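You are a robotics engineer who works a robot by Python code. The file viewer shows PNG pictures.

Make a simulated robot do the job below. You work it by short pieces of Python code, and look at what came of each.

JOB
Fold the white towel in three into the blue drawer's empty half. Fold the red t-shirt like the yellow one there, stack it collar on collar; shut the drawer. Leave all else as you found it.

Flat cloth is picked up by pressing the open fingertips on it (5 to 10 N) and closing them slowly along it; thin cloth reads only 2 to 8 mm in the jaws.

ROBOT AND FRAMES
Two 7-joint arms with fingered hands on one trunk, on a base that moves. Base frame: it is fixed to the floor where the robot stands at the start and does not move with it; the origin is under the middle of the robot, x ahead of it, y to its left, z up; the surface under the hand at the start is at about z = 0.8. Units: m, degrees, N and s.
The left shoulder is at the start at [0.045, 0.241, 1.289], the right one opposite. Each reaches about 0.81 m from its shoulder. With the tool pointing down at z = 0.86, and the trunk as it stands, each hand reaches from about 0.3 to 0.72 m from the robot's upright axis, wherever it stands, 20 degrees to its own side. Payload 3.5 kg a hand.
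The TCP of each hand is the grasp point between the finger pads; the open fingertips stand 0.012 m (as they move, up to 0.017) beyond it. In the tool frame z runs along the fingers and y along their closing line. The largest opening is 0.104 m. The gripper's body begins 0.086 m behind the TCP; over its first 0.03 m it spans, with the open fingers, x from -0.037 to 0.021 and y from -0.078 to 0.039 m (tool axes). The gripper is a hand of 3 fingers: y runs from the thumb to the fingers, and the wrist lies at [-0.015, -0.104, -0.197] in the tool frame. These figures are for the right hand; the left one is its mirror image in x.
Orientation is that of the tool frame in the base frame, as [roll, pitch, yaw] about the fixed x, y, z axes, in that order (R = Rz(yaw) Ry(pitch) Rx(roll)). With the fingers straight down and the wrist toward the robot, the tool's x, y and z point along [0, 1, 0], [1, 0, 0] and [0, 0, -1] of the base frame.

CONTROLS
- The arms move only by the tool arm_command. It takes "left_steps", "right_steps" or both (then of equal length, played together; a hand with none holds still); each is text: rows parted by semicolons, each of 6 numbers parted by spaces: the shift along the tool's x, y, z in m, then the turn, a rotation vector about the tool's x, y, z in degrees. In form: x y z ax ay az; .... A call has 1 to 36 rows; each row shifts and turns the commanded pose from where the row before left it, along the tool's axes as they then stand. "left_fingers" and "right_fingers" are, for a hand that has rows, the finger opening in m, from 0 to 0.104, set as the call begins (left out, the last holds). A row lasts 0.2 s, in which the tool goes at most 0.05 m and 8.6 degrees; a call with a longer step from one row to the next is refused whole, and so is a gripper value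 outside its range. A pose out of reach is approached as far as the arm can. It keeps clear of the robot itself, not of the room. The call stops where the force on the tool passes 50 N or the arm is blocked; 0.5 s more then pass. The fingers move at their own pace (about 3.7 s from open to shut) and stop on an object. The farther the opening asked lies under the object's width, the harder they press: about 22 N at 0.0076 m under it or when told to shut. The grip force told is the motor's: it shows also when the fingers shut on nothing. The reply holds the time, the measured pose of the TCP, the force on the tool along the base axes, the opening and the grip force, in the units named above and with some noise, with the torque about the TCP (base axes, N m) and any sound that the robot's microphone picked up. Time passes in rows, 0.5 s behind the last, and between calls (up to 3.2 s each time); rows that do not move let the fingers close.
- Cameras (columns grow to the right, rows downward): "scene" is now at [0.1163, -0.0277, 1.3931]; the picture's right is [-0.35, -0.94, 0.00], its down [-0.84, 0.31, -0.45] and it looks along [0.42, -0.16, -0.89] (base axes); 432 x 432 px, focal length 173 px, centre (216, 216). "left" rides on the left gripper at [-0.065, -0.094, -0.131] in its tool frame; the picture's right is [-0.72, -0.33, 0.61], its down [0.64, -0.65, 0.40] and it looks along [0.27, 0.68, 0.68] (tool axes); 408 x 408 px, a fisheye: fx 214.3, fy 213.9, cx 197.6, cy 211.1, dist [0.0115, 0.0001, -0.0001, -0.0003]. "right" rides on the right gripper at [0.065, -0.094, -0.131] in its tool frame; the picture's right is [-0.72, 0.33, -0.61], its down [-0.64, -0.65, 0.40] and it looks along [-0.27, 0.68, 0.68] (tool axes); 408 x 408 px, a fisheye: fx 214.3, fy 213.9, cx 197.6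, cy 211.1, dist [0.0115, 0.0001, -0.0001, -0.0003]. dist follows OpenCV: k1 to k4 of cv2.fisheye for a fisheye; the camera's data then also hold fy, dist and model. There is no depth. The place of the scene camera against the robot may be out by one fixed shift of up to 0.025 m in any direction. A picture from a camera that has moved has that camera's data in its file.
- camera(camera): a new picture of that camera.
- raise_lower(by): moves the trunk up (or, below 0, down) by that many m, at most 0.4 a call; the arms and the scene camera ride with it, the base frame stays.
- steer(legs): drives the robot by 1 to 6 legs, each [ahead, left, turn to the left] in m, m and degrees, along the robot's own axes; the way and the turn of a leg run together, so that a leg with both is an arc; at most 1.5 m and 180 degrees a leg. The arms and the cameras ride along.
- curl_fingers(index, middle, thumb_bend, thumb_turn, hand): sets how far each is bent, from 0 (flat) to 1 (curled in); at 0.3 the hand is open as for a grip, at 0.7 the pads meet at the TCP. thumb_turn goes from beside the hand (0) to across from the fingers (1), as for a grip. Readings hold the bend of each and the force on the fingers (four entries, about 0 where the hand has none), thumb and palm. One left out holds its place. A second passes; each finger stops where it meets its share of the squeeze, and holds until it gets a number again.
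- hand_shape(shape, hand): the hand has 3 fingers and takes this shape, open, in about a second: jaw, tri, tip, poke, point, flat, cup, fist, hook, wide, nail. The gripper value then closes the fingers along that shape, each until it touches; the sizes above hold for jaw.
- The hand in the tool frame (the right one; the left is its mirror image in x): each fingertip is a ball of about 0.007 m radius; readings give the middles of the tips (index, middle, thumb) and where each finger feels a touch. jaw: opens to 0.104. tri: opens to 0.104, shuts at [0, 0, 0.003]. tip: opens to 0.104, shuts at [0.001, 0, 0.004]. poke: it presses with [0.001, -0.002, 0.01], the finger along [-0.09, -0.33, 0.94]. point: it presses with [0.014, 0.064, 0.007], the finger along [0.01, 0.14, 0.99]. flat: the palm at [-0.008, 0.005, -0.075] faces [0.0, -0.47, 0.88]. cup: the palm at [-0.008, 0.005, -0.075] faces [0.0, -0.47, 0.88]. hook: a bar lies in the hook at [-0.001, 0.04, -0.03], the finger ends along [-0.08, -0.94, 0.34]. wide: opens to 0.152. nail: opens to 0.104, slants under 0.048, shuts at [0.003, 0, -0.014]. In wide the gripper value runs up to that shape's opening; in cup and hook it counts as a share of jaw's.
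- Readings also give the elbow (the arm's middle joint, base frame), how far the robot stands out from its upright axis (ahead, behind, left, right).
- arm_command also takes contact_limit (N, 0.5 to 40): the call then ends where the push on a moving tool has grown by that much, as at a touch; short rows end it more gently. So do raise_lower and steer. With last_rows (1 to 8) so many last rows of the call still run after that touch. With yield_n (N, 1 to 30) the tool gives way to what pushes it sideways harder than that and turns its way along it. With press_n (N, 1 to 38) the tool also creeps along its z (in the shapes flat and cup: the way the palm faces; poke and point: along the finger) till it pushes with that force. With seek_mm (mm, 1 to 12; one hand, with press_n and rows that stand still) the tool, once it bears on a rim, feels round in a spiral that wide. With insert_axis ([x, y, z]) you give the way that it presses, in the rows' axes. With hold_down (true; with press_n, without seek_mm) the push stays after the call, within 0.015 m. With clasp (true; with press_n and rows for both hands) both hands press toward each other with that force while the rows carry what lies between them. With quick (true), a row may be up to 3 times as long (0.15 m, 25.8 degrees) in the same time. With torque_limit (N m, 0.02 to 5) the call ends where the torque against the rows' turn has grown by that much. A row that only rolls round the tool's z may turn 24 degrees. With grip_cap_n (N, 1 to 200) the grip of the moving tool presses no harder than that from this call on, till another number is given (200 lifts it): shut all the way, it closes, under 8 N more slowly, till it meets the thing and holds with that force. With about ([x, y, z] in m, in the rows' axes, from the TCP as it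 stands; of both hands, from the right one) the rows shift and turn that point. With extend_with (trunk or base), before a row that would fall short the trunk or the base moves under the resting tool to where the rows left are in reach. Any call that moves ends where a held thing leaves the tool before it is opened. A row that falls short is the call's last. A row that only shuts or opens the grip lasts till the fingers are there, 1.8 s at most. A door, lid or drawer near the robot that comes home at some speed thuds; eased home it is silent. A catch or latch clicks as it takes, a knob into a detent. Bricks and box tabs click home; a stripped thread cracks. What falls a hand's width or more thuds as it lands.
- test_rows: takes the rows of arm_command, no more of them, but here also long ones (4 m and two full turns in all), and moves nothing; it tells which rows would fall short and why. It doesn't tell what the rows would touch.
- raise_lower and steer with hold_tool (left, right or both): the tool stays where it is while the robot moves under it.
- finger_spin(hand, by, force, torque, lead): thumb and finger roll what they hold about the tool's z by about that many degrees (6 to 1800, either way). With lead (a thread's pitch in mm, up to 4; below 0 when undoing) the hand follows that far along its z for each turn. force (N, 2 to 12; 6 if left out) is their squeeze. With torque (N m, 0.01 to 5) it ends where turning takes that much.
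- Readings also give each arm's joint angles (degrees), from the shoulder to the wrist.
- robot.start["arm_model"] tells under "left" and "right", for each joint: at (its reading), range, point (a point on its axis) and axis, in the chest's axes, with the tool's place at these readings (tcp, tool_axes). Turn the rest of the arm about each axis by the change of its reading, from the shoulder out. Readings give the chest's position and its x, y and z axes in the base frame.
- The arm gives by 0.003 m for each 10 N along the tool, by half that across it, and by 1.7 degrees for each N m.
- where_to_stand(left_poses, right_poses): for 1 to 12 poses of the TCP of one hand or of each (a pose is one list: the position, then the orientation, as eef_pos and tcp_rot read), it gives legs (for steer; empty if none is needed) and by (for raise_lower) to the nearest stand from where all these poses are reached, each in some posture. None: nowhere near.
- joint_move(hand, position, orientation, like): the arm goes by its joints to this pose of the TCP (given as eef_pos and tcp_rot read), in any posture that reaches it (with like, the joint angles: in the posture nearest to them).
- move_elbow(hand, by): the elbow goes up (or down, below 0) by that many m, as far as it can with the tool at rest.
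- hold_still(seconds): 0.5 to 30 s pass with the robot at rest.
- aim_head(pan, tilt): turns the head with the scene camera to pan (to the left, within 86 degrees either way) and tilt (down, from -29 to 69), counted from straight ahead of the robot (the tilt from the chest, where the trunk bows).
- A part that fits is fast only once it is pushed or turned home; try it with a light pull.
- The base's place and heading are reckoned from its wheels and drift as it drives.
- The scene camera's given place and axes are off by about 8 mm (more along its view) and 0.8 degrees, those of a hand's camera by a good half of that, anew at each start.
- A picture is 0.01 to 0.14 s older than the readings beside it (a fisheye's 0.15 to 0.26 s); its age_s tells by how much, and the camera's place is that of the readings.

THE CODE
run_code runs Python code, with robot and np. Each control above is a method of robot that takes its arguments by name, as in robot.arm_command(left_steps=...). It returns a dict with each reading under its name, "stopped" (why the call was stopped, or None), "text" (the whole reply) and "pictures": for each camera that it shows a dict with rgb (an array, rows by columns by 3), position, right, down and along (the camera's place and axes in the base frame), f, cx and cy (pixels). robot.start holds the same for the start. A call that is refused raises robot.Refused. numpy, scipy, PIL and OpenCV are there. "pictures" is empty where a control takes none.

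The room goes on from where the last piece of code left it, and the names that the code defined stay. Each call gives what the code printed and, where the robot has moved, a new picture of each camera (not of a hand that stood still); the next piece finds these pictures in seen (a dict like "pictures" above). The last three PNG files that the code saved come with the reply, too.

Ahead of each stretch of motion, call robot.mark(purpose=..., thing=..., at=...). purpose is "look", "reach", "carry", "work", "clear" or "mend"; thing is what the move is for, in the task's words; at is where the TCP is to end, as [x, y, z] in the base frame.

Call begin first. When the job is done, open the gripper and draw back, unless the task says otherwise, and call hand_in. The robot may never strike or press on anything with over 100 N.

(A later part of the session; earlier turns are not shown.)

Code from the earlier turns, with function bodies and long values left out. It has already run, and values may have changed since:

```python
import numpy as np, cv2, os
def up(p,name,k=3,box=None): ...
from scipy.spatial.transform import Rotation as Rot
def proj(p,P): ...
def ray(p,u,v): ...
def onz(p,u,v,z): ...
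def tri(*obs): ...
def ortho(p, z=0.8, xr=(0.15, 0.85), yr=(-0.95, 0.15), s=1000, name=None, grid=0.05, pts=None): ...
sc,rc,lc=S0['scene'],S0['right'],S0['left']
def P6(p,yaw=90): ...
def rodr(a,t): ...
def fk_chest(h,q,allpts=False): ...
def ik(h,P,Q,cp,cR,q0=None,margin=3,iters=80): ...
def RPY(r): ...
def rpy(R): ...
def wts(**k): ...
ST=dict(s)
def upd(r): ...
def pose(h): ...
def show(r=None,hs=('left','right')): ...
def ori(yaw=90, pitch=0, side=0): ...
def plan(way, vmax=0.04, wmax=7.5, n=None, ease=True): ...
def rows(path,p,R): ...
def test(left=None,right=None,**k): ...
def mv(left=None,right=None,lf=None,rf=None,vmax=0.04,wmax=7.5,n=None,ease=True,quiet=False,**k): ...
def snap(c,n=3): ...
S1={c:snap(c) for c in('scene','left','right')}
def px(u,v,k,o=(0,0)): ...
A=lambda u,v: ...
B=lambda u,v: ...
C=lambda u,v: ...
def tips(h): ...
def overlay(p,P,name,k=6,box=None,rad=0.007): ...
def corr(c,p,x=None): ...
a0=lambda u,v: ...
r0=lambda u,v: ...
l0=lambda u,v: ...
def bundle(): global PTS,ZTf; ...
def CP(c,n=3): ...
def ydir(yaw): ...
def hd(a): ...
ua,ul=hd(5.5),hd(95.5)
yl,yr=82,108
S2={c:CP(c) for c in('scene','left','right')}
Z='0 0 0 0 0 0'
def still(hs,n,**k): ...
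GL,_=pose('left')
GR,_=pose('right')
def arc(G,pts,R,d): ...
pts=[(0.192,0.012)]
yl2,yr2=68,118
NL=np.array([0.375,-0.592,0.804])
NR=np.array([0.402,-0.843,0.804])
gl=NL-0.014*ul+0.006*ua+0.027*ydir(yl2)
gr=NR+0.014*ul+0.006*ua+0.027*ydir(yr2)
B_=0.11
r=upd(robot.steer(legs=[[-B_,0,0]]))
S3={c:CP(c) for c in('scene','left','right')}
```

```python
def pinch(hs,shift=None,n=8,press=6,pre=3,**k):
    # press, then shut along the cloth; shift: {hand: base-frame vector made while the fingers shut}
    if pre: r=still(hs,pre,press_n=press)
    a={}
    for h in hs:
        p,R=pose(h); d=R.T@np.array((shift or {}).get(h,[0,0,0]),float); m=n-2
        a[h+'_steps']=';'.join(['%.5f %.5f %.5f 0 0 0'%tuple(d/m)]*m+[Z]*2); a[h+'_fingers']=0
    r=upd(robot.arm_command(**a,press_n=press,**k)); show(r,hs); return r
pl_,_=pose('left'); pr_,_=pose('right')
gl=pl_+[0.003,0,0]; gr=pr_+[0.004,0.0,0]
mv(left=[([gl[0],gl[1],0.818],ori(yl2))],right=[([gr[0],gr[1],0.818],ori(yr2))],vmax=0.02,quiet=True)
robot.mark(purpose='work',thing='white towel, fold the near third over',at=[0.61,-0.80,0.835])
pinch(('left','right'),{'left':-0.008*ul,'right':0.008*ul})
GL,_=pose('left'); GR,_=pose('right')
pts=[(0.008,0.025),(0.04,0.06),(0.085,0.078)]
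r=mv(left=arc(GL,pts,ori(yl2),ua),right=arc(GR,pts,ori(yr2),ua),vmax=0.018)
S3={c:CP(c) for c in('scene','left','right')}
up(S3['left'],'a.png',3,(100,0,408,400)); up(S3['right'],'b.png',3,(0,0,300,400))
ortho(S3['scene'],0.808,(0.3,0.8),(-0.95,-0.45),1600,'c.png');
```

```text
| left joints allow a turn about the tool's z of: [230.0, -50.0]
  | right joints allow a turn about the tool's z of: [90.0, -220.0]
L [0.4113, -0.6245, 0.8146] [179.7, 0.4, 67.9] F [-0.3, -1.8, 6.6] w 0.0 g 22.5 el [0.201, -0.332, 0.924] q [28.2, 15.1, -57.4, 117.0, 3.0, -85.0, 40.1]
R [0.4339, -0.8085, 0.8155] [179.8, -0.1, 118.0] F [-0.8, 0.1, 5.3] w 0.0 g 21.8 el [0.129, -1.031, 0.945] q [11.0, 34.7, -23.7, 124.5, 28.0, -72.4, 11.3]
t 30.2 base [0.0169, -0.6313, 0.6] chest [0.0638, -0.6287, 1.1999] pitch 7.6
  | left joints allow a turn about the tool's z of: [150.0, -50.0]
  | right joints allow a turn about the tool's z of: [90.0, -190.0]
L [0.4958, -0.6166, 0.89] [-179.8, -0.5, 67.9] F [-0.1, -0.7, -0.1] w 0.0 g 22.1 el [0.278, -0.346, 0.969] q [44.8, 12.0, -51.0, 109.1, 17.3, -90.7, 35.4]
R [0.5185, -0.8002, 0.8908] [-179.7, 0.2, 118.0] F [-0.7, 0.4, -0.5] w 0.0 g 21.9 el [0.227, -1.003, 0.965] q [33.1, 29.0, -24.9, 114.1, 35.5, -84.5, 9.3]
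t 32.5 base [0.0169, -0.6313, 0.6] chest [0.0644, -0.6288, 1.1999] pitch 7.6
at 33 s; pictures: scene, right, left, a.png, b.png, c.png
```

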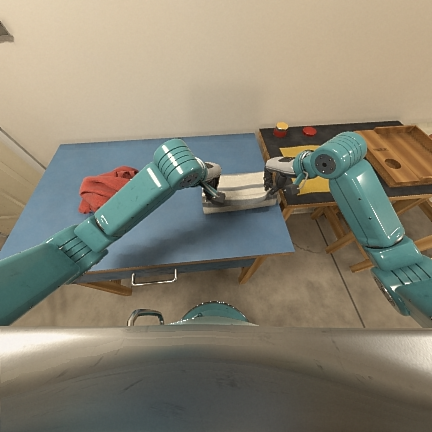

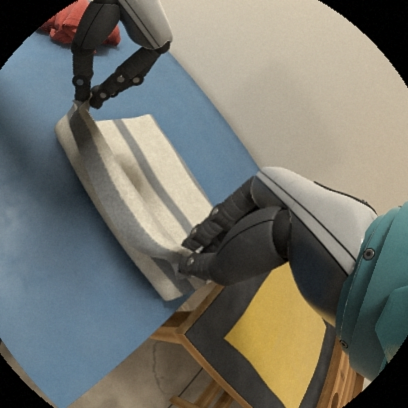

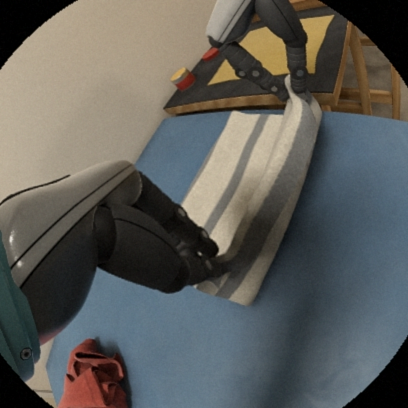

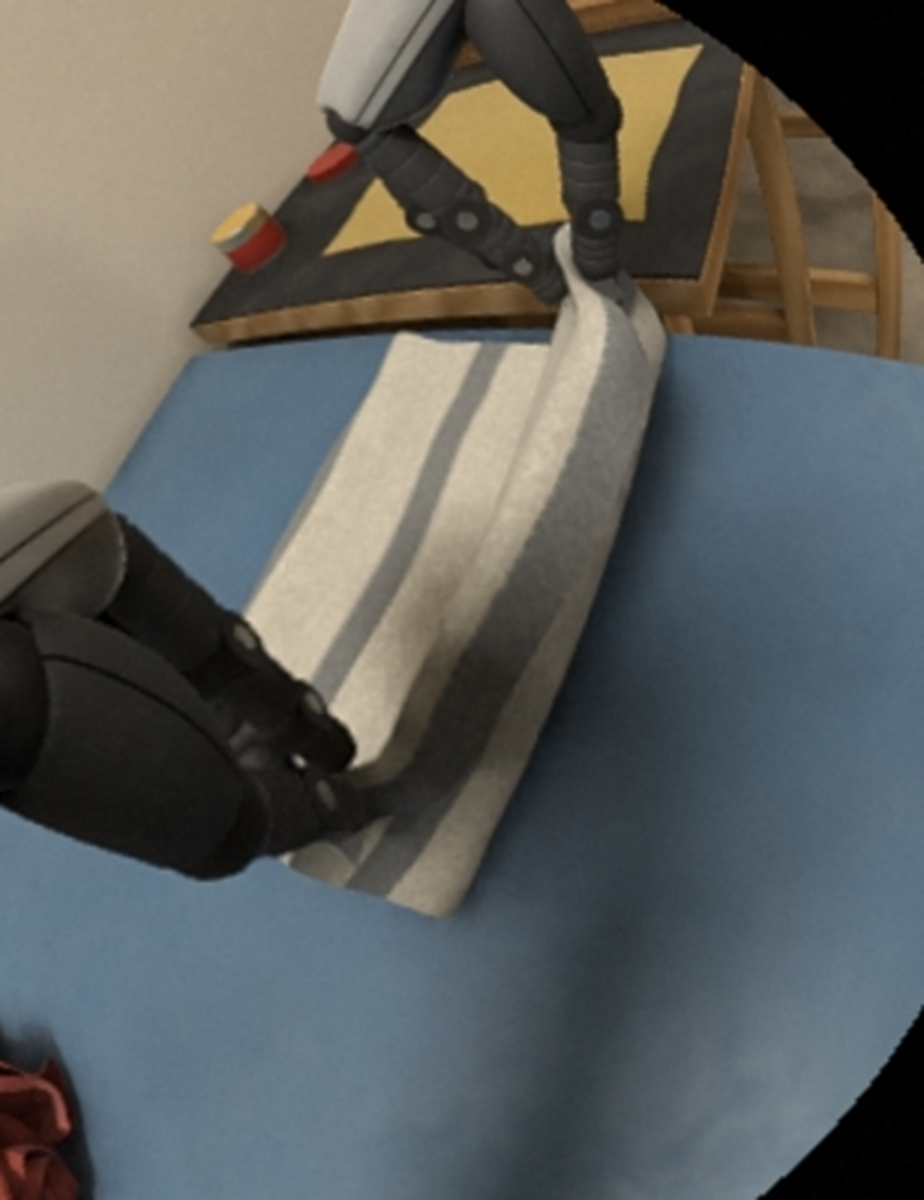

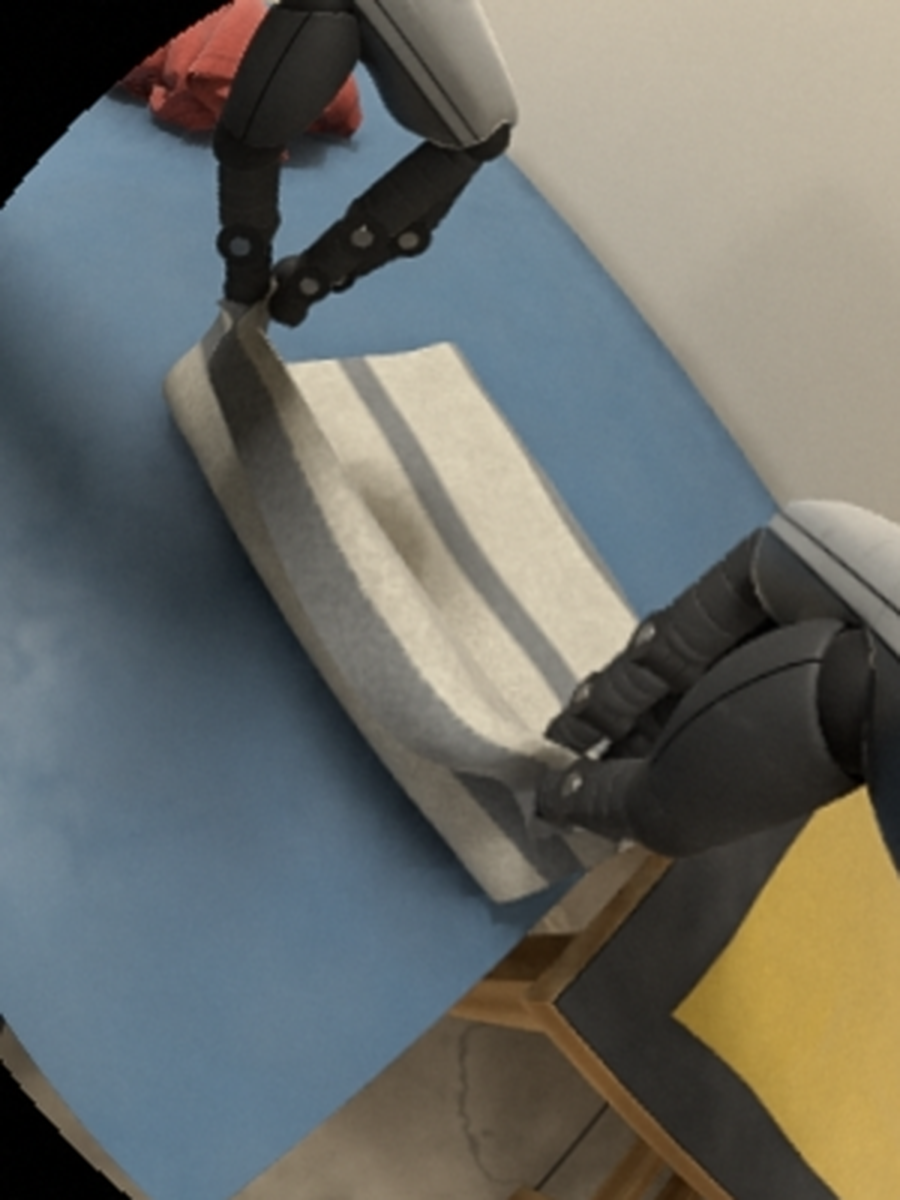

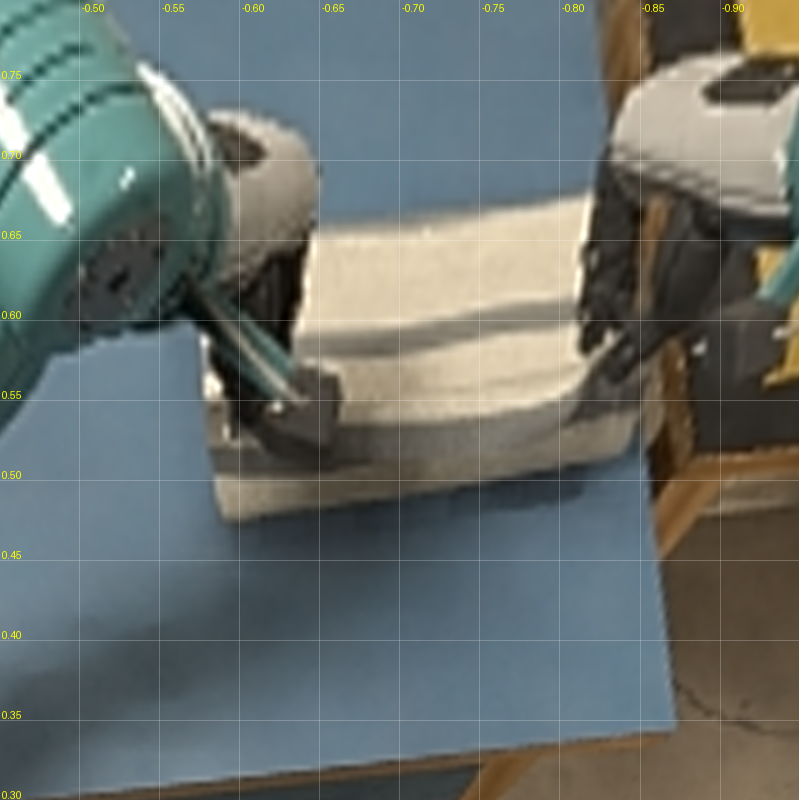

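```python
pts=[(0.135,0.062),(0.175,0.036),(0.192,0.019)]
r=mv(left=arc(GL,pts,ori(yl2),ua),right=arc(GR,pts,ori(yr2),ua),vmax=0.018)
S3={c:CP(c) for c in('scene','left','right')}
up(S3['left'],'a.png',3,(100,0,408,400)); up(S3['right'],'b.png',3,(0,0,300,400))
ortho(S3['scene'],0.812,(0.4,0.8),(-0.95,-0.45),1600,'c.png');
```

```text
| left joints allow a turn about the tool's z of: [70.0, -80.0]
  | right joints allow a turn about the tool's z of: [120.0, -60.0]
L [0.6028, -0.6056, 0.8333] [-179.9, 0.0, 68.0] F [-0.4, -0.6, 0.4] w 0.0 g 21.4 el [0.304, -0.369, 0.991] q [51.1, 7.3, -48.1, 77.3, 21.5, -68.8, 23.9]
R [0.6248, -0.7898, 0.8349] [179.7, -0.1, 118.0] F [-1.2, 0.4, 0.4] w 0.0 g 22.5 el [0.282, -0.953, 0.982] q [44.9, 19.1, -29.1, 79.6, 35.2, -68.0, -3.6]
t 34.7 base [0.0169, -0.6313, 0.6] chest [0.0645, -0.6288, 1.1999] pitch 7.6
at 35 s; pictures: scene, right, left, a.png, b.png, c.png
```

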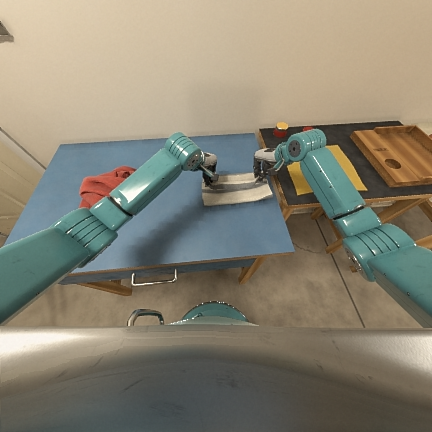

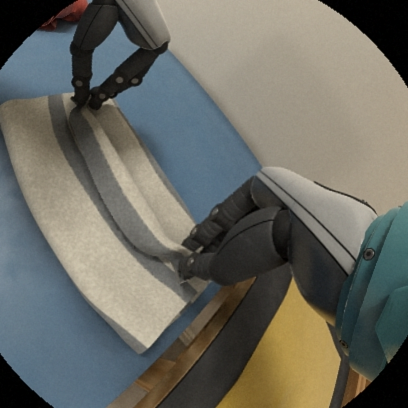

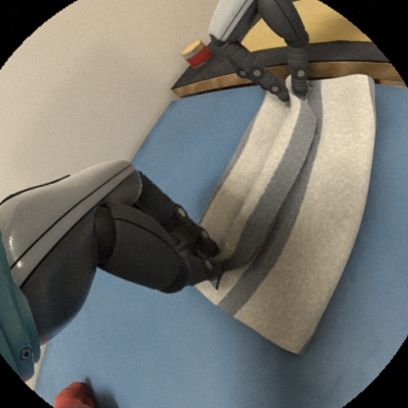

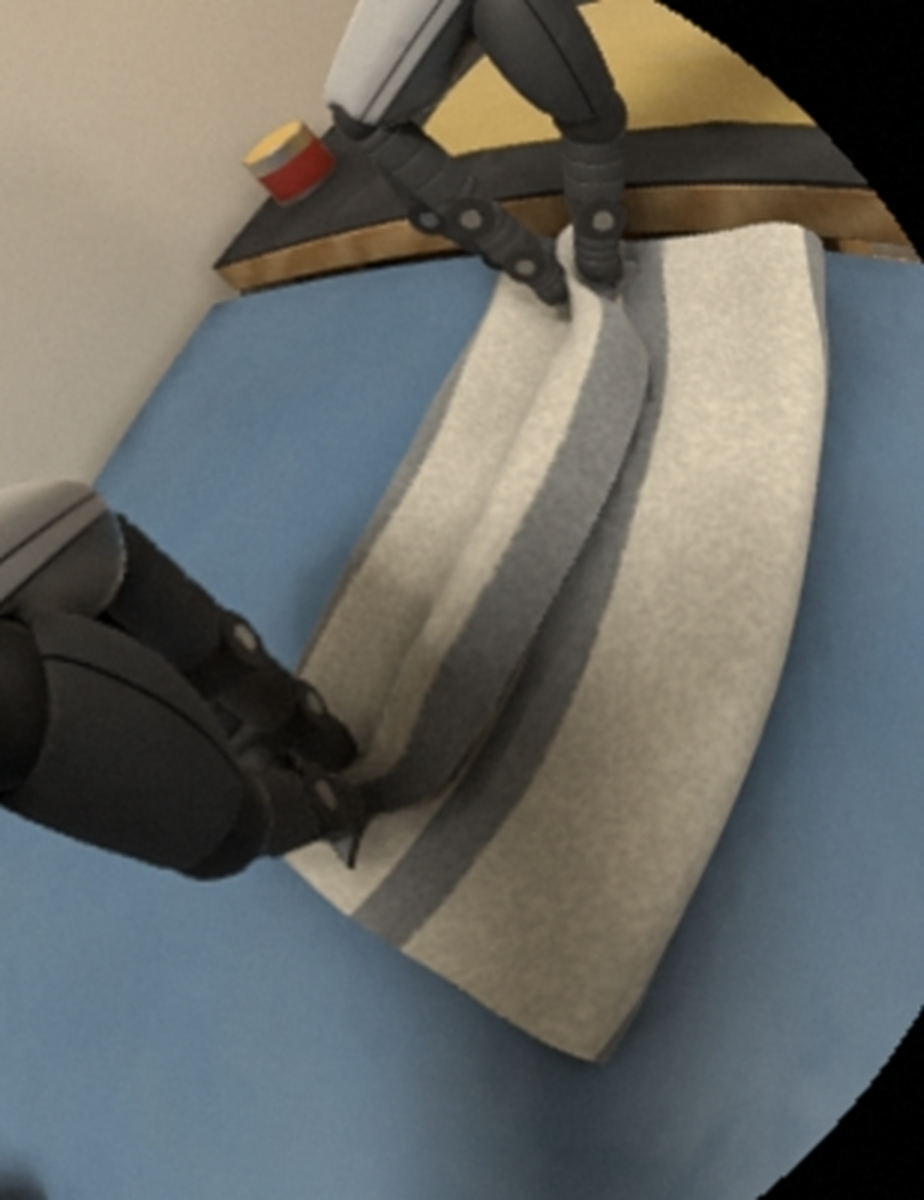

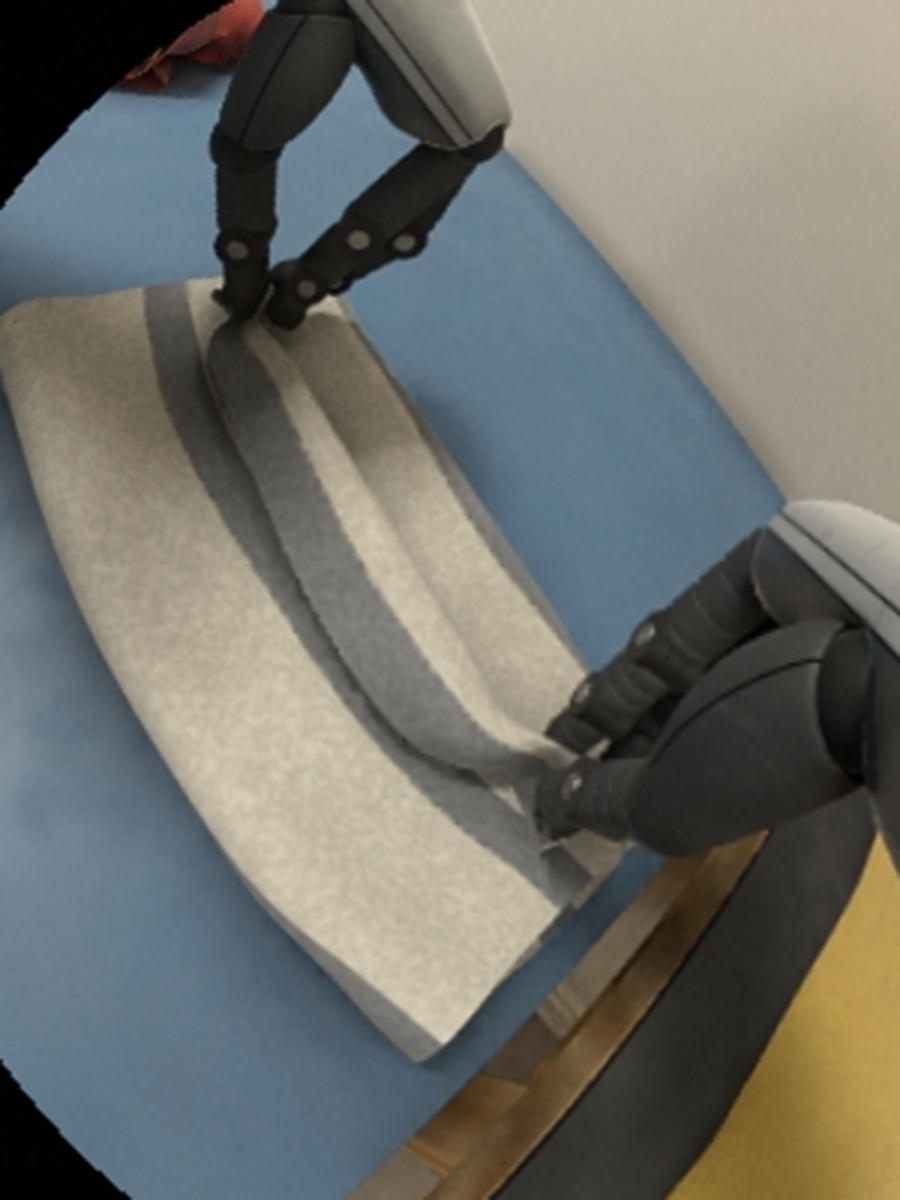

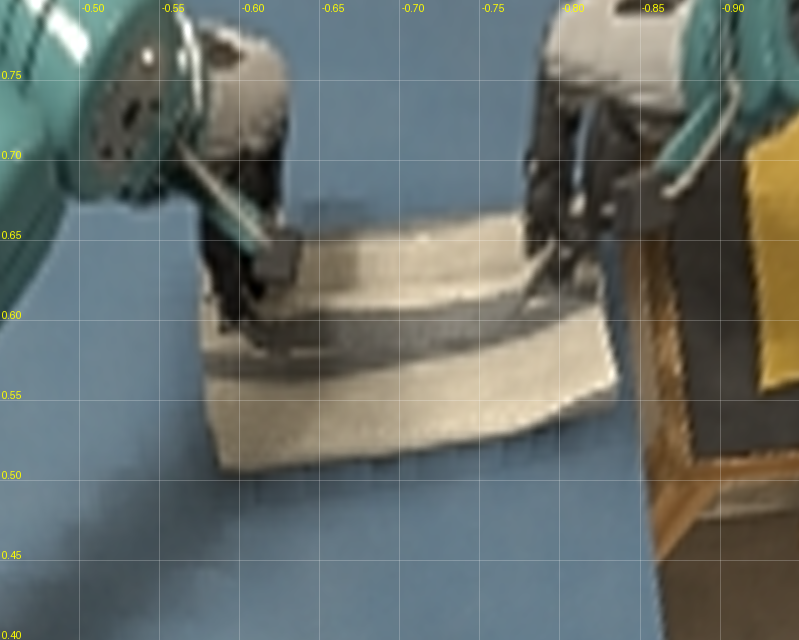

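```python
r=mv(left=arc(GL,[(0.192,0.017)],ori(yl2),ua),right=arc(GR,[(0.185,0.016)],ori(yr2),ua),n=2,quiet=True)
robot.mark(purpose='clear',thing='white towel',at=[0.68,-0.79,0.88])
r=mv(left=arc(GL-0.0*ul,[(0.209,0.017)],ori(yl2),ua),right=arc(GR,[(0.202,0.016)],ori(yr2),ua),n=6,ease=False,lf=0.04,rf=0.04,quiet=True)
r=mv(left=arc(GL,[(0.24,0.022),(0.25,0.05),(0.22,0.085)],ori(yl2),ua),right=arc(GR,[(0.233,0.021),(0.243,0.05),(0.22,0.085)],ori(yr2),ua),vmax=0.016)
S3={c:CP(c) for c in('scene','left','right')}
up(S3['left'],'a.png',3,(100,0,408,400)); up(S3['right'],'b.png',3,(0,0,300,400))
ortho(S3['scene'],0.812,(0.4,0.8),(-0.95,-0.45),1600,'c.png');
```

```text
| left joints allow a turn about the tool's z of: [60.0, -80.0]
  | right joints allow a turn about the tool's z of: [110.0, -50.0]
L [0.6302, -0.6035, 0.8996] [-180.0, -0.1, 68.0] F [-0.2, 0.0, 0.4] w 0.041 g 0.0 el [0.333, -0.374, 1.028] q [59.7, 6.3, -46.5, 75.2, 26.9, -74.4, 22.1]
R [0.6523, -0.7874, 0.9001] [-179.9, 0.0, 117.9] F [0.1, -0.2, -0.5] w 0.0399 g 0.0 el [0.317, -0.944, 1.016] q [54.4, 17.3, -28.5, 76.4, 36.9, -75.1, -3.6]
t 39.4 base [0.0169, -0.6313, 0.6] chest [0.0646, -0.6288, 1.1999] pitch 7.6
at 39 s; pictures: scene, right, left, a.png, b.png, c.png
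```

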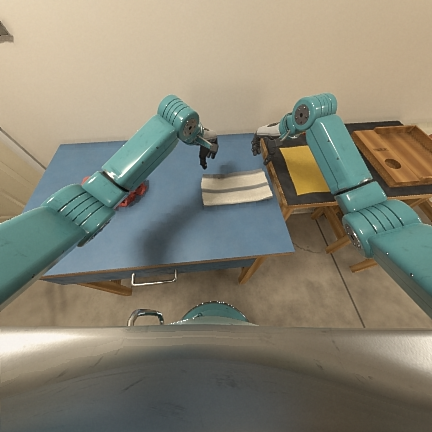

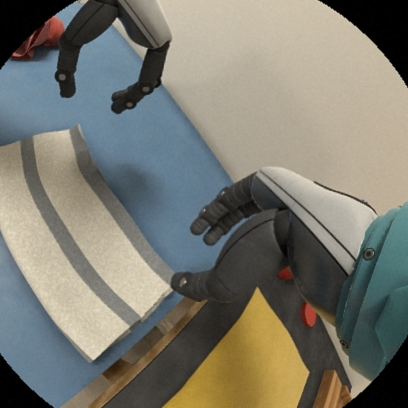

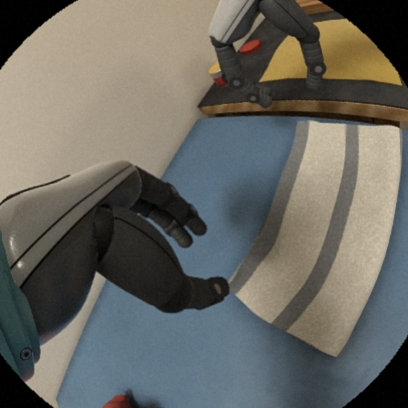

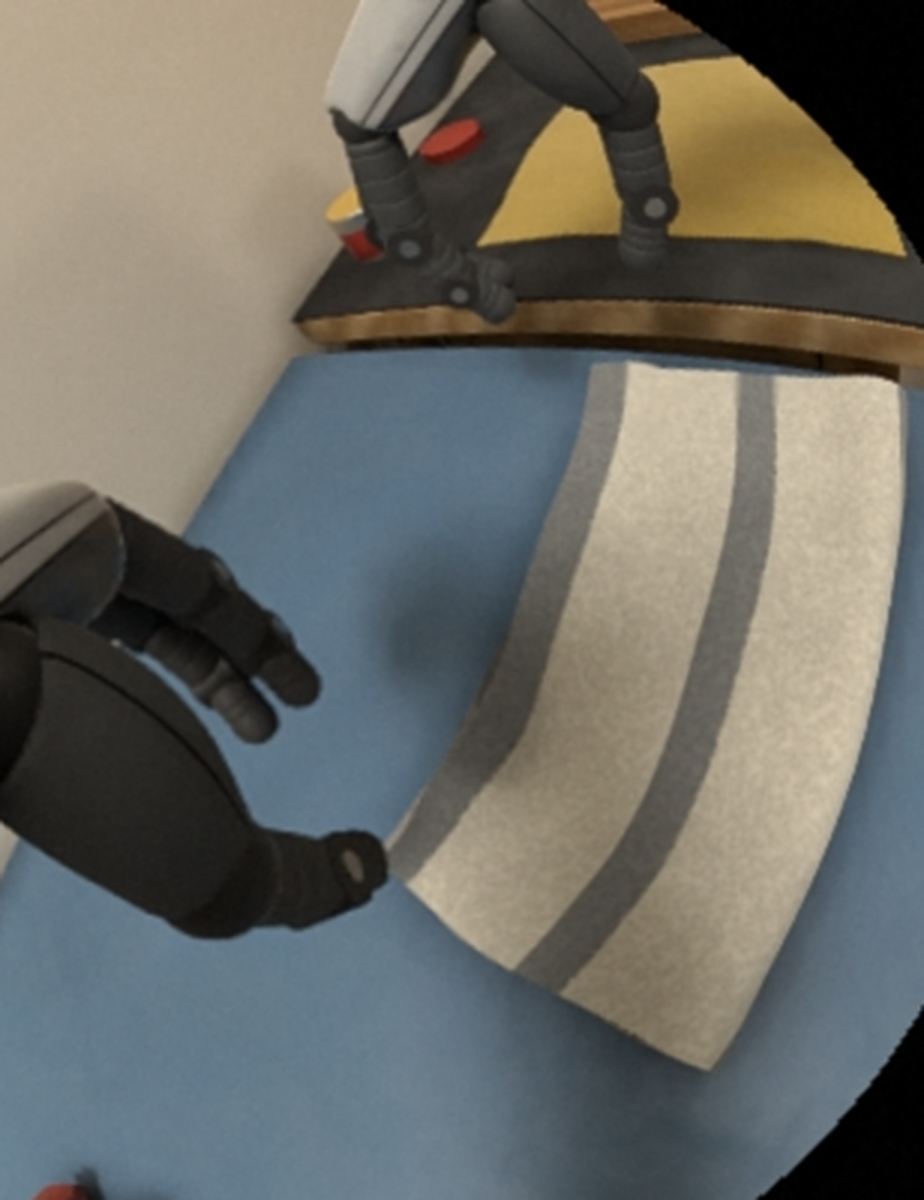

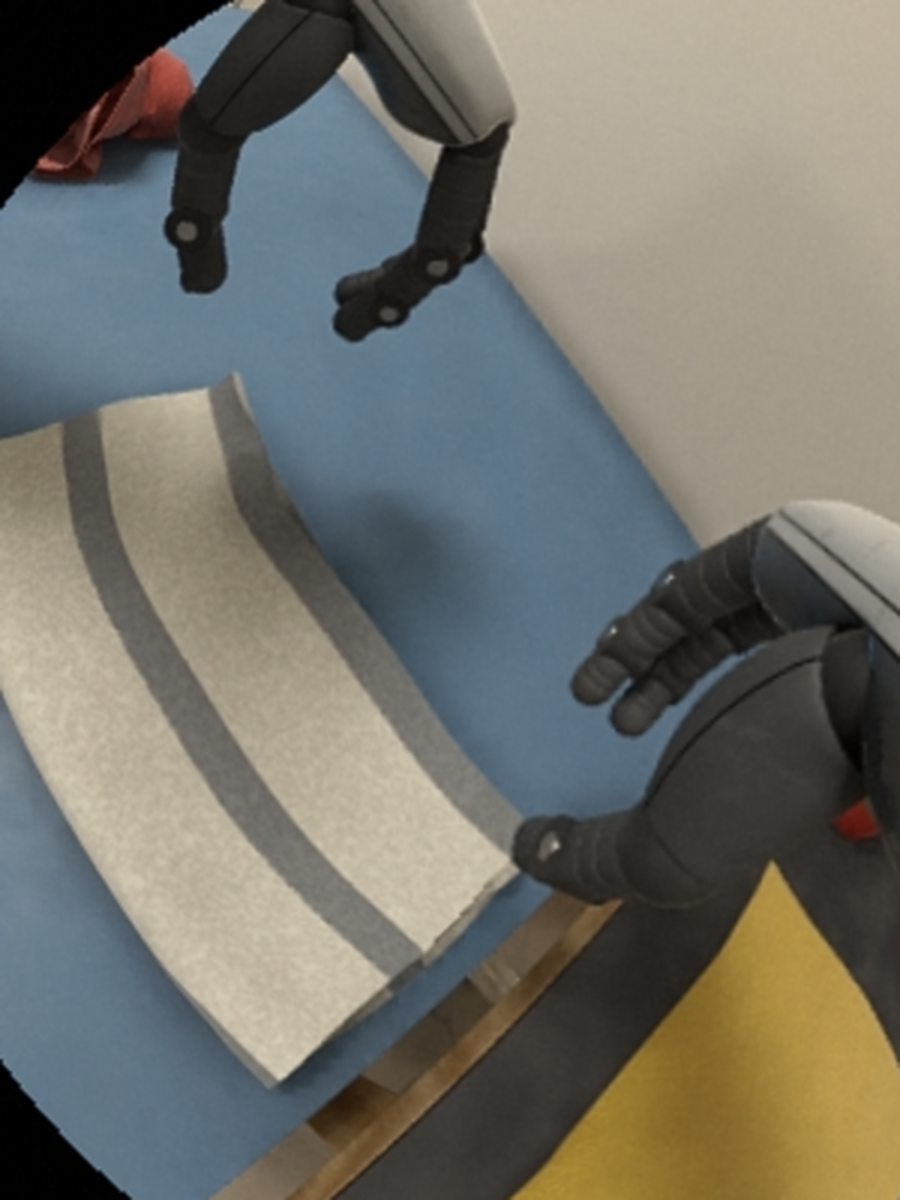

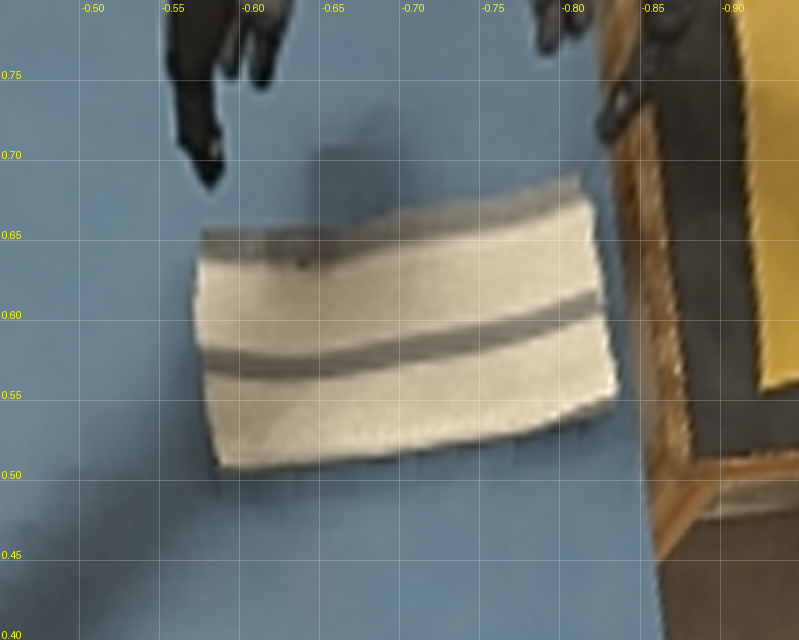

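```python
S4=S3
up(S4['scene'],'a.png',5,(30,230,300,330)); up(S2['scene'],'b.png',8,(100,290,200,340)); up(sc,'c.png',8,(200,180,360,280))
```

```text
at 39 s; pictures: a.png, b.png, c.png
```

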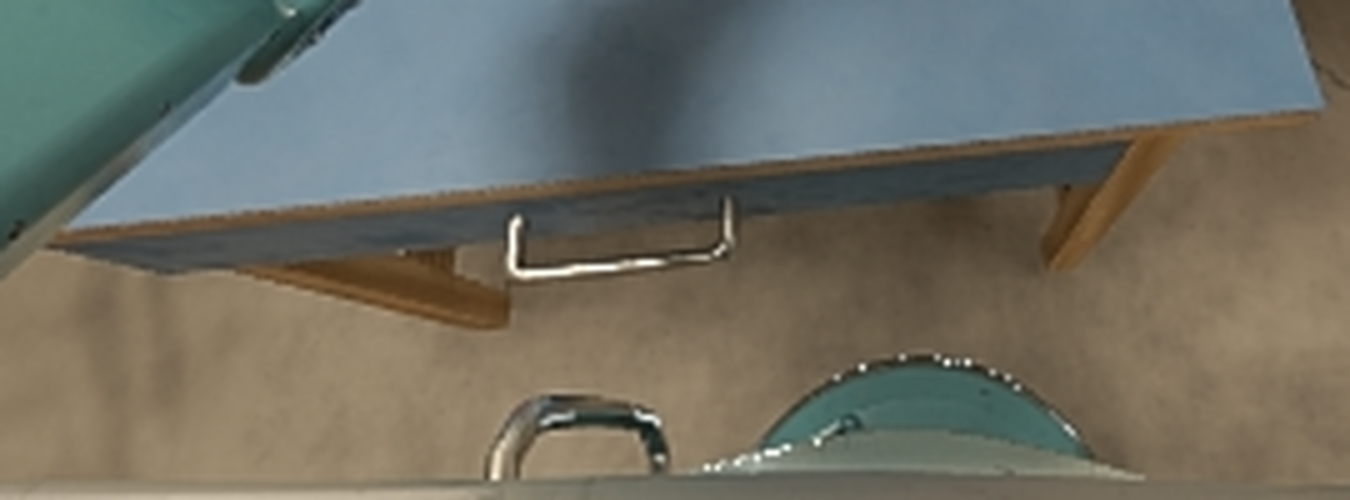

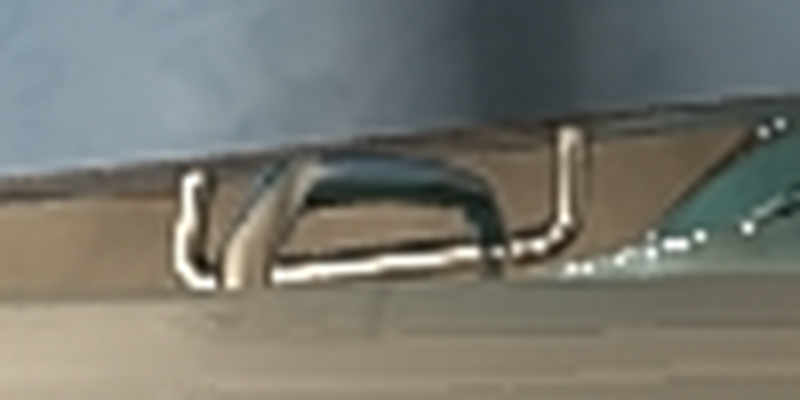

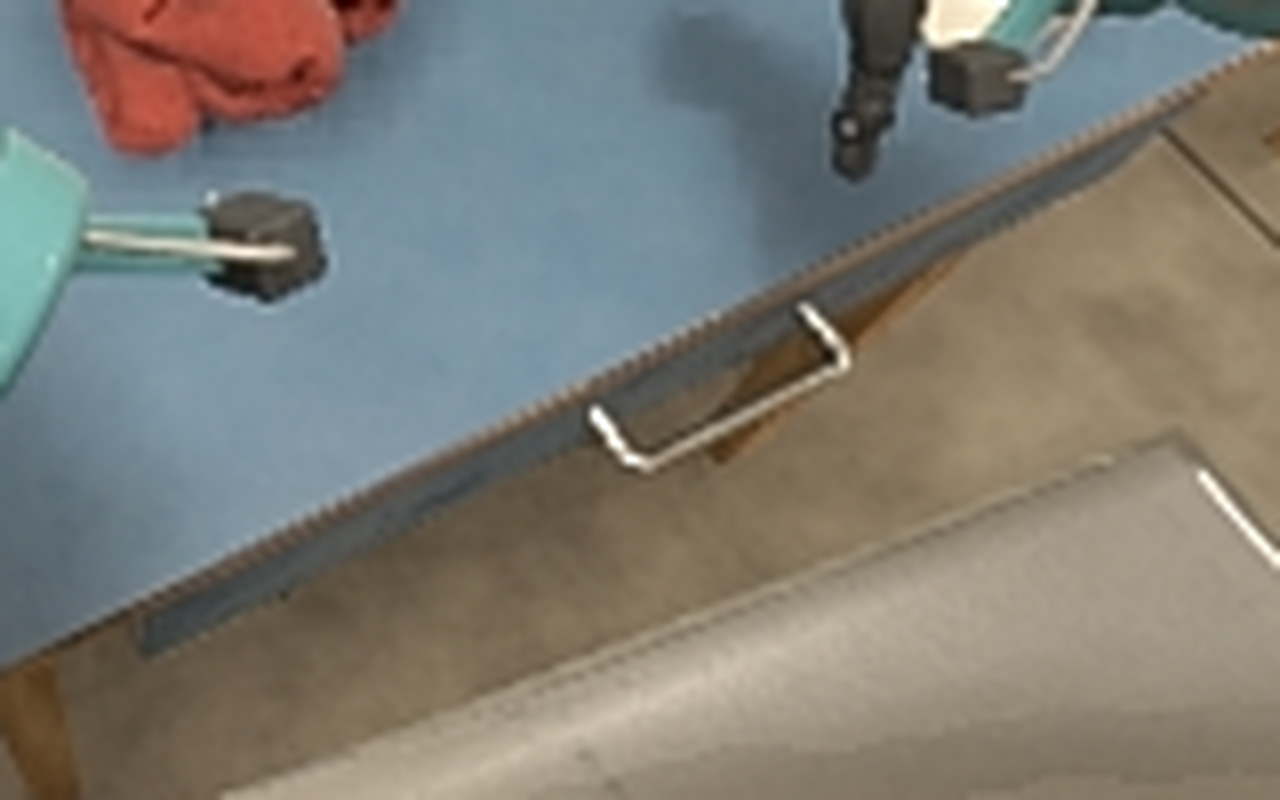

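```python
s0=corr('scene',sc); s4=S4['scene']; s2=S2['scene']; s1=corr('scene',S1['scene']); r0c=corr('right',rc)
a=lambda u,v:(s4,*px(u,v,5,(30,230))); b=lambda u,v:(s2,*px(u,v,8,(100,290))); c=lambda u,v:(s0,*px(u,v,8,(200,180))); d=lambda u,v:(r0c,*px(u,v,2.5))
print('postL',tri(a(517,217),b(195,175),c(594,410)))
print('postR',tri(a(728,198),b(569,130),c(802,307)))
print('cornL',tri(a(515,277),c(636,470),d(133,797)))
print('cornR',tri(a(730,254),b(570,242),c(852,360),d(344,892)))
print('drawer bottom L',tri(a(165,274),c(143,657)))
print('drawer bottom R',tri(a(1103,181),c(1112,183)))
up(S1['scene'],'a.png',8,(100,275,260,325)); up(S2['scene'],'b.png',8,(100,290,260,340))
for z in(0.2,0.3,0.5,0.7,0.9): print(z,onz(*a(580,400),z).round(3),onz(s1,147,298,z).round(3)-[0.109,0,0])
```

```text
postL (array([ 0.2891, -0.3592,  0.7246]), [array([0. , 0.7]), array([-0.1,  0.1]), array([-0.3, -0.5])])
postR (array([ 0.3044, -0.4969,  0.7235]), [array([0. , 0.4]), array([-0. ,  0.6]), array([-0.4, -0.5])])
cornL (array([ 0.2551, -0.3679,  0.7185]), [array([ 1.1, -0.1]), array([-0.1, -1.1]), array([-4.1,  0.8])])
cornR (array([ 0.2699, -0.5039,  0.7256]), [array([ 0.2, -0.1]), array([ 0.4, -0.1]), array([-0.6, -1.2]), array([-2.8,  2.8])])
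drawer bottom L (array([ 0.2604, -0.095 ,  0.6685]), [array([-0.1,  0.2]), array([-0.1, -0.2])])
drawer bottom R (array([ 0.3282, -0.7592,  0.6748]), [array([0.1, 1.4]), array([-0.5, -0.9])])
0.2 [ 0.203 -0.236  0.2  ] [ 0.243 -0.198  0.2  ]
0.3 [ 0.2   -0.272  0.3  ] [ 0.234 -0.234  0.3  ]
0.5 [ 0.193 -0.343  0.5  ] [ 0.216 -0.307  0.5  ]
0.7 [ 0.186 -0.415  0.7  ] [ 0.199 -0.379  0.7  ]
0.9 [ 0.179 -0.487  0.9  ] [ 0.181 -0.451  0.9  ]
at 39 s; pictures: a.png, b.png
```

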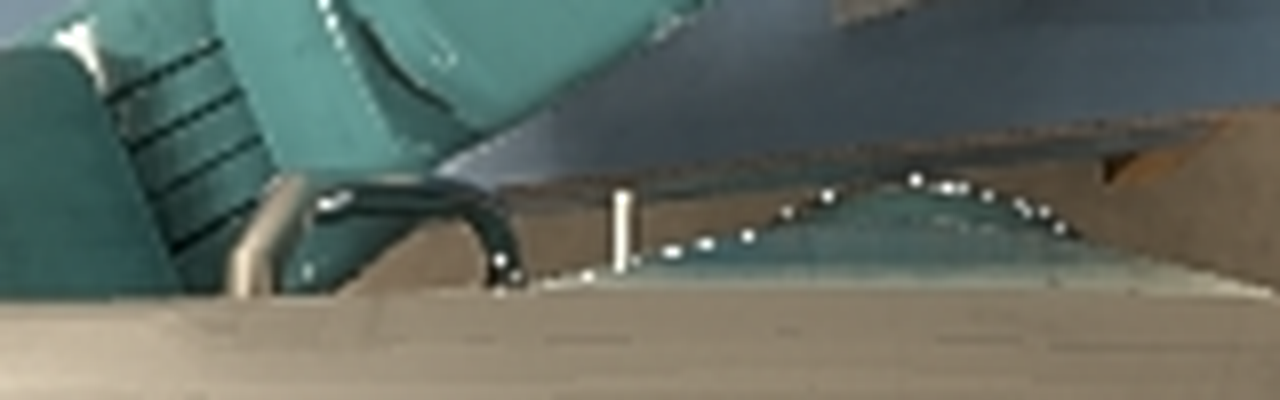

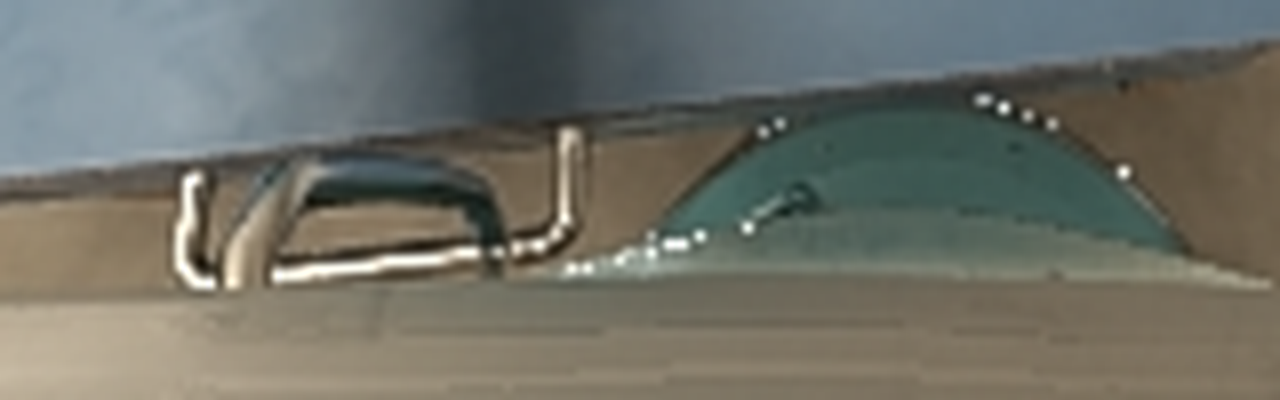

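```python
TH=6.2; TO=np.array([0.2985,-0.425,0]); TA,TL=hd(TH),hd(TH+90)
def T(a,l,z=0): return TO+a*TA+l*TL+[0,0,z]
def toT(p): d=np.asarray(p,float)[:2]-TO[:2]; return np.round([d@TA[:2],d@TL[:2]],3)
print(toT(ST['robot x, y, heading']))
for x in (0.0,-0.1,-0.2):
  print(x,wts(left_poses=[P6((x,-0.55,0.81),90),P6((x+.3,-0.55,0.81),90)],right_poses=[P6((x,-0.8,0.81),90),P6((x+.3,-0.8,0.81),90)]))
def chest_for(a,l,dz,head=TH):
    # trunk model from readings: dz from the start height
    pitch=np.radians(4.0-dz*40); R=Rot.from_euler('zy',[0,0]).as_matrix()
    R=Rot.from_euler('z',head,degrees=True).as_matrix()@Rot.from_euler('y',pitch).as_matrix()
    return T(a,l,1.29+dz)+hd(head)*(0.027-dz*0.245),R
for dz in(-0.09,-0.18):
 for pit in (45,60):
  cp,cR=chest_for(-0.60,-0.17,dz); q=ST['left_joint angles']
  for pull in(0,0.1,0.2,0.26,0.3):
    R=ori(90+TH,pit); P=T(-0.035-pull,0.0,0.724)-R@[0.001,0.04,-0.03]
    q,e=ik('left',P,R,cp,cR,q); print(dz,pit,pull,'%.4f'%e,q.round())
```

```text
[-0.302 -0.175]
0.0 ([[0.0, -0.075, 0.0]], 0.1)
-0.1 ([[-0.075, -0.075, 0.0]], 0.1)
-0.2 ([[-0.15, -0.075, 0.0]], 0.1)
-0.09 45 0 0.0001 [  16.    9.  -34.   57. -113.  -32.  136.]
-0.09 45 0.1 0.0001 [  -2.   14.  -32.   76. -113.  -36.  130.]
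-0.09 45 0.2 0.0000 [ -16.   18.  -35.   85. -117.  -44.  132.]
-0.09 45 0.26 0.0001 [ -23.   20.  -37.   87. -120.  -50.  134.]
-0.09 45 0.3 0.0000 [ -27.   21.  -39.   87. -123.  -55.  136.]
-0.09 60 0 0.0039 [ 32.  -9.  38.  11. -38.  63.  -2.]
-0.09 60 0.1 0.0000 [  6. -20.  32.  51. -43.  57.  12.]
-0.09 60 0.2 0.0000 [-12. -19.  22.  63. -33.  60.  11.]
-0.09 60 0.26 0.0001 [-20. -20.  22.  66. -32.  65.  11.]
-0.09 60 0.3 0.0000 [-24. -20.  22.  66. -31.  69.  11.]
-0.18 45 0 0.0000 [  6.  11. -23.  91. -80. -23.  91.]
-0.18 45 0.1 0.0001 [-10.  15. -25. 105. -91. -27.  99.]
-0.18 45 0.2 0.0000 [ -25.   21.  -29.  112. -106.  -37.  112.]
-0.18 45 0.26 0.0001 [ -33.   24.  -33.  113. -114.  -45.  119.]
-0.18 45 0.3 0.0000 [ -37.   26.  -36.  112. -118.  -51.  122.]
-0.18 60 0 0.0000 [  14.   14.  -34.   74. -118.  -40.  136.]
-0.18 60 0.1 0.0000 [  -2.   19.  -35.   89. -119.  -46.  132.]
-0.18 60 0.2 0.0000 [ -16.   23.  -38.   96. -124.  -55.  133.]
-0.18 60 0.26 0.0001 [ -23.   25.  -40.   97. -128.  -62.  134.]
-0.18 60 0.3 0.0000 [ -27.   26.  -42.   97. -131.  -67.  135.]
at 39 s; pictures: scene
```

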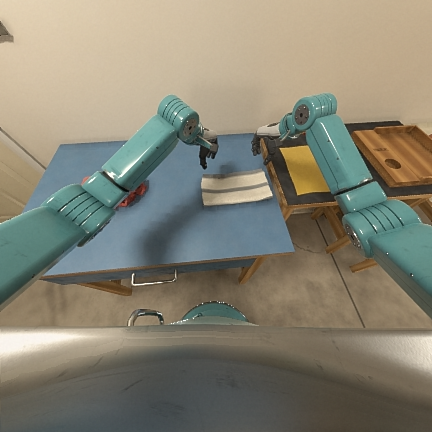

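```python
for x in (-0.35,-0.5,-0.65):
  print(x,wts(left_poses=[P6((x,-0.55,0.81),90),P6((x+.3,-0.55,0.81),90)],right_poses=[P6((x,-0.8,0.81),90),P6((x+.3,-0.8,0.81),90)]))
for x in (-0.35,-0.5):
  print(x,wts(left_poses=[P6((x,-0.25,0.81),90),P6((x+.3,-0.25,0.81),90)],right_poses=[P6((x,-0.5,0.81),90),P6((x+.3,-0.5,0.81),90)]))
```

```text
-0.35 ([[-0.3, -0.075, 0.0]], 0.1)
-0.5 ([[-0.45, 0.0, 0.0]], 0.1)
-0.65 ([[-0.6, 0.0, 0.0]], 0.1)
-0.35 ([[-0.3, 0.225, 0.0]], 0.1)
-0.5 ([[-0.45, 0.225, 0.0]], 0.1)
at 39 s; pictures: scene
```

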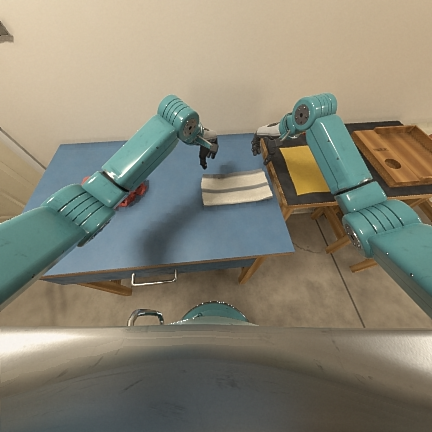

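```python
def goto(a,l,head=TH,**k):
    x,y,h0=ST['robot x, y, heading']; d=T(a,l)[:2]-[x,y]; dh=head-h0
    # a leg with a turn is an arc: aim the chord
    m=np.radians(h0+dh/2); c=1 if abs(dh)<1e-3 else np.radians(dh/2)/np.sin(np.radians(dh/2))
    leg=[float(c*(d[0]*np.cos(m)+d[1]*np.sin(m))),float(c*(-d[0]*np.sin(m)+d[1]*np.cos(m))),float(dh)]
    r=upd(robot.steer(legs=[leg],**k)); show(r); print('base in table frame',toT(ST['robot x, y, heading'])); return r
robot.mark(purpose='reach',thing='blue drawer, handle',at=[0.26,-0.43,0.68])
goto(-0.59,-0.19)
r=upd(robot.hand_shape(shape='hook',hand='left')); show(r,('left',)); print(ST['left_fingertips'],ST['left_bend'])
S5={c:CP(c) for c in('scene','left','right')}
up(S5['scene'],'a.png',4,(70,120,330,300)); up(S5['left'],'b.png',2.5)
```

```text
L [0.3473, -0.5903, 0.9001] [-180.0, -0.1, 73.5] F [-0.2, 0.3, -0.3] w 0.041 g 0.0 el [0.03, -0.391, 1.028] q [59.8, 6.3, -46.5, 75.1, 27.0, -74.4, 22.0]
R [0.3869, -0.7716, 0.9012] [179.9, 0.1, 123.5] F [-0.2, -0.8, 0.3] w 0.0399 g 0.1 el [0.068, -0.96, 1.016] q [54.4, 17.3, -28.5, 76.5, 36.9, -75.0, -3.6]
t 41.7 base [-0.2584, -0.6735, 6.2] chest [-0.2137, -0.6703, 1.2] pitch 7.6
base in table frame [-0.58  -0.187]
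L [0.347, -0.5905, 0.8998] [-180.0, -0.1, 73.5] F [-0.1, 0.2, -0.5] w 0.0401 g 0.1 el [0.029, -0.391, 1.028] q [59.8, 6.2, -46.5, 75.1, 27.0, -74.4, 22.0]
t 43.3 base [-0.2589, -0.6735, 6.2] chest [-0.2138, -0.6703, 1.1999] pitch 7.6
[[-0.0081, 0.0337, -0.016], [0.0109, 0.0388, -0.0092], [-0.0481, 0.0489, -0.0417]] [0.59, 0.5, 0.76, 0.17]
at 43 s; pictures: scene, right, left, a.png, b.png
```

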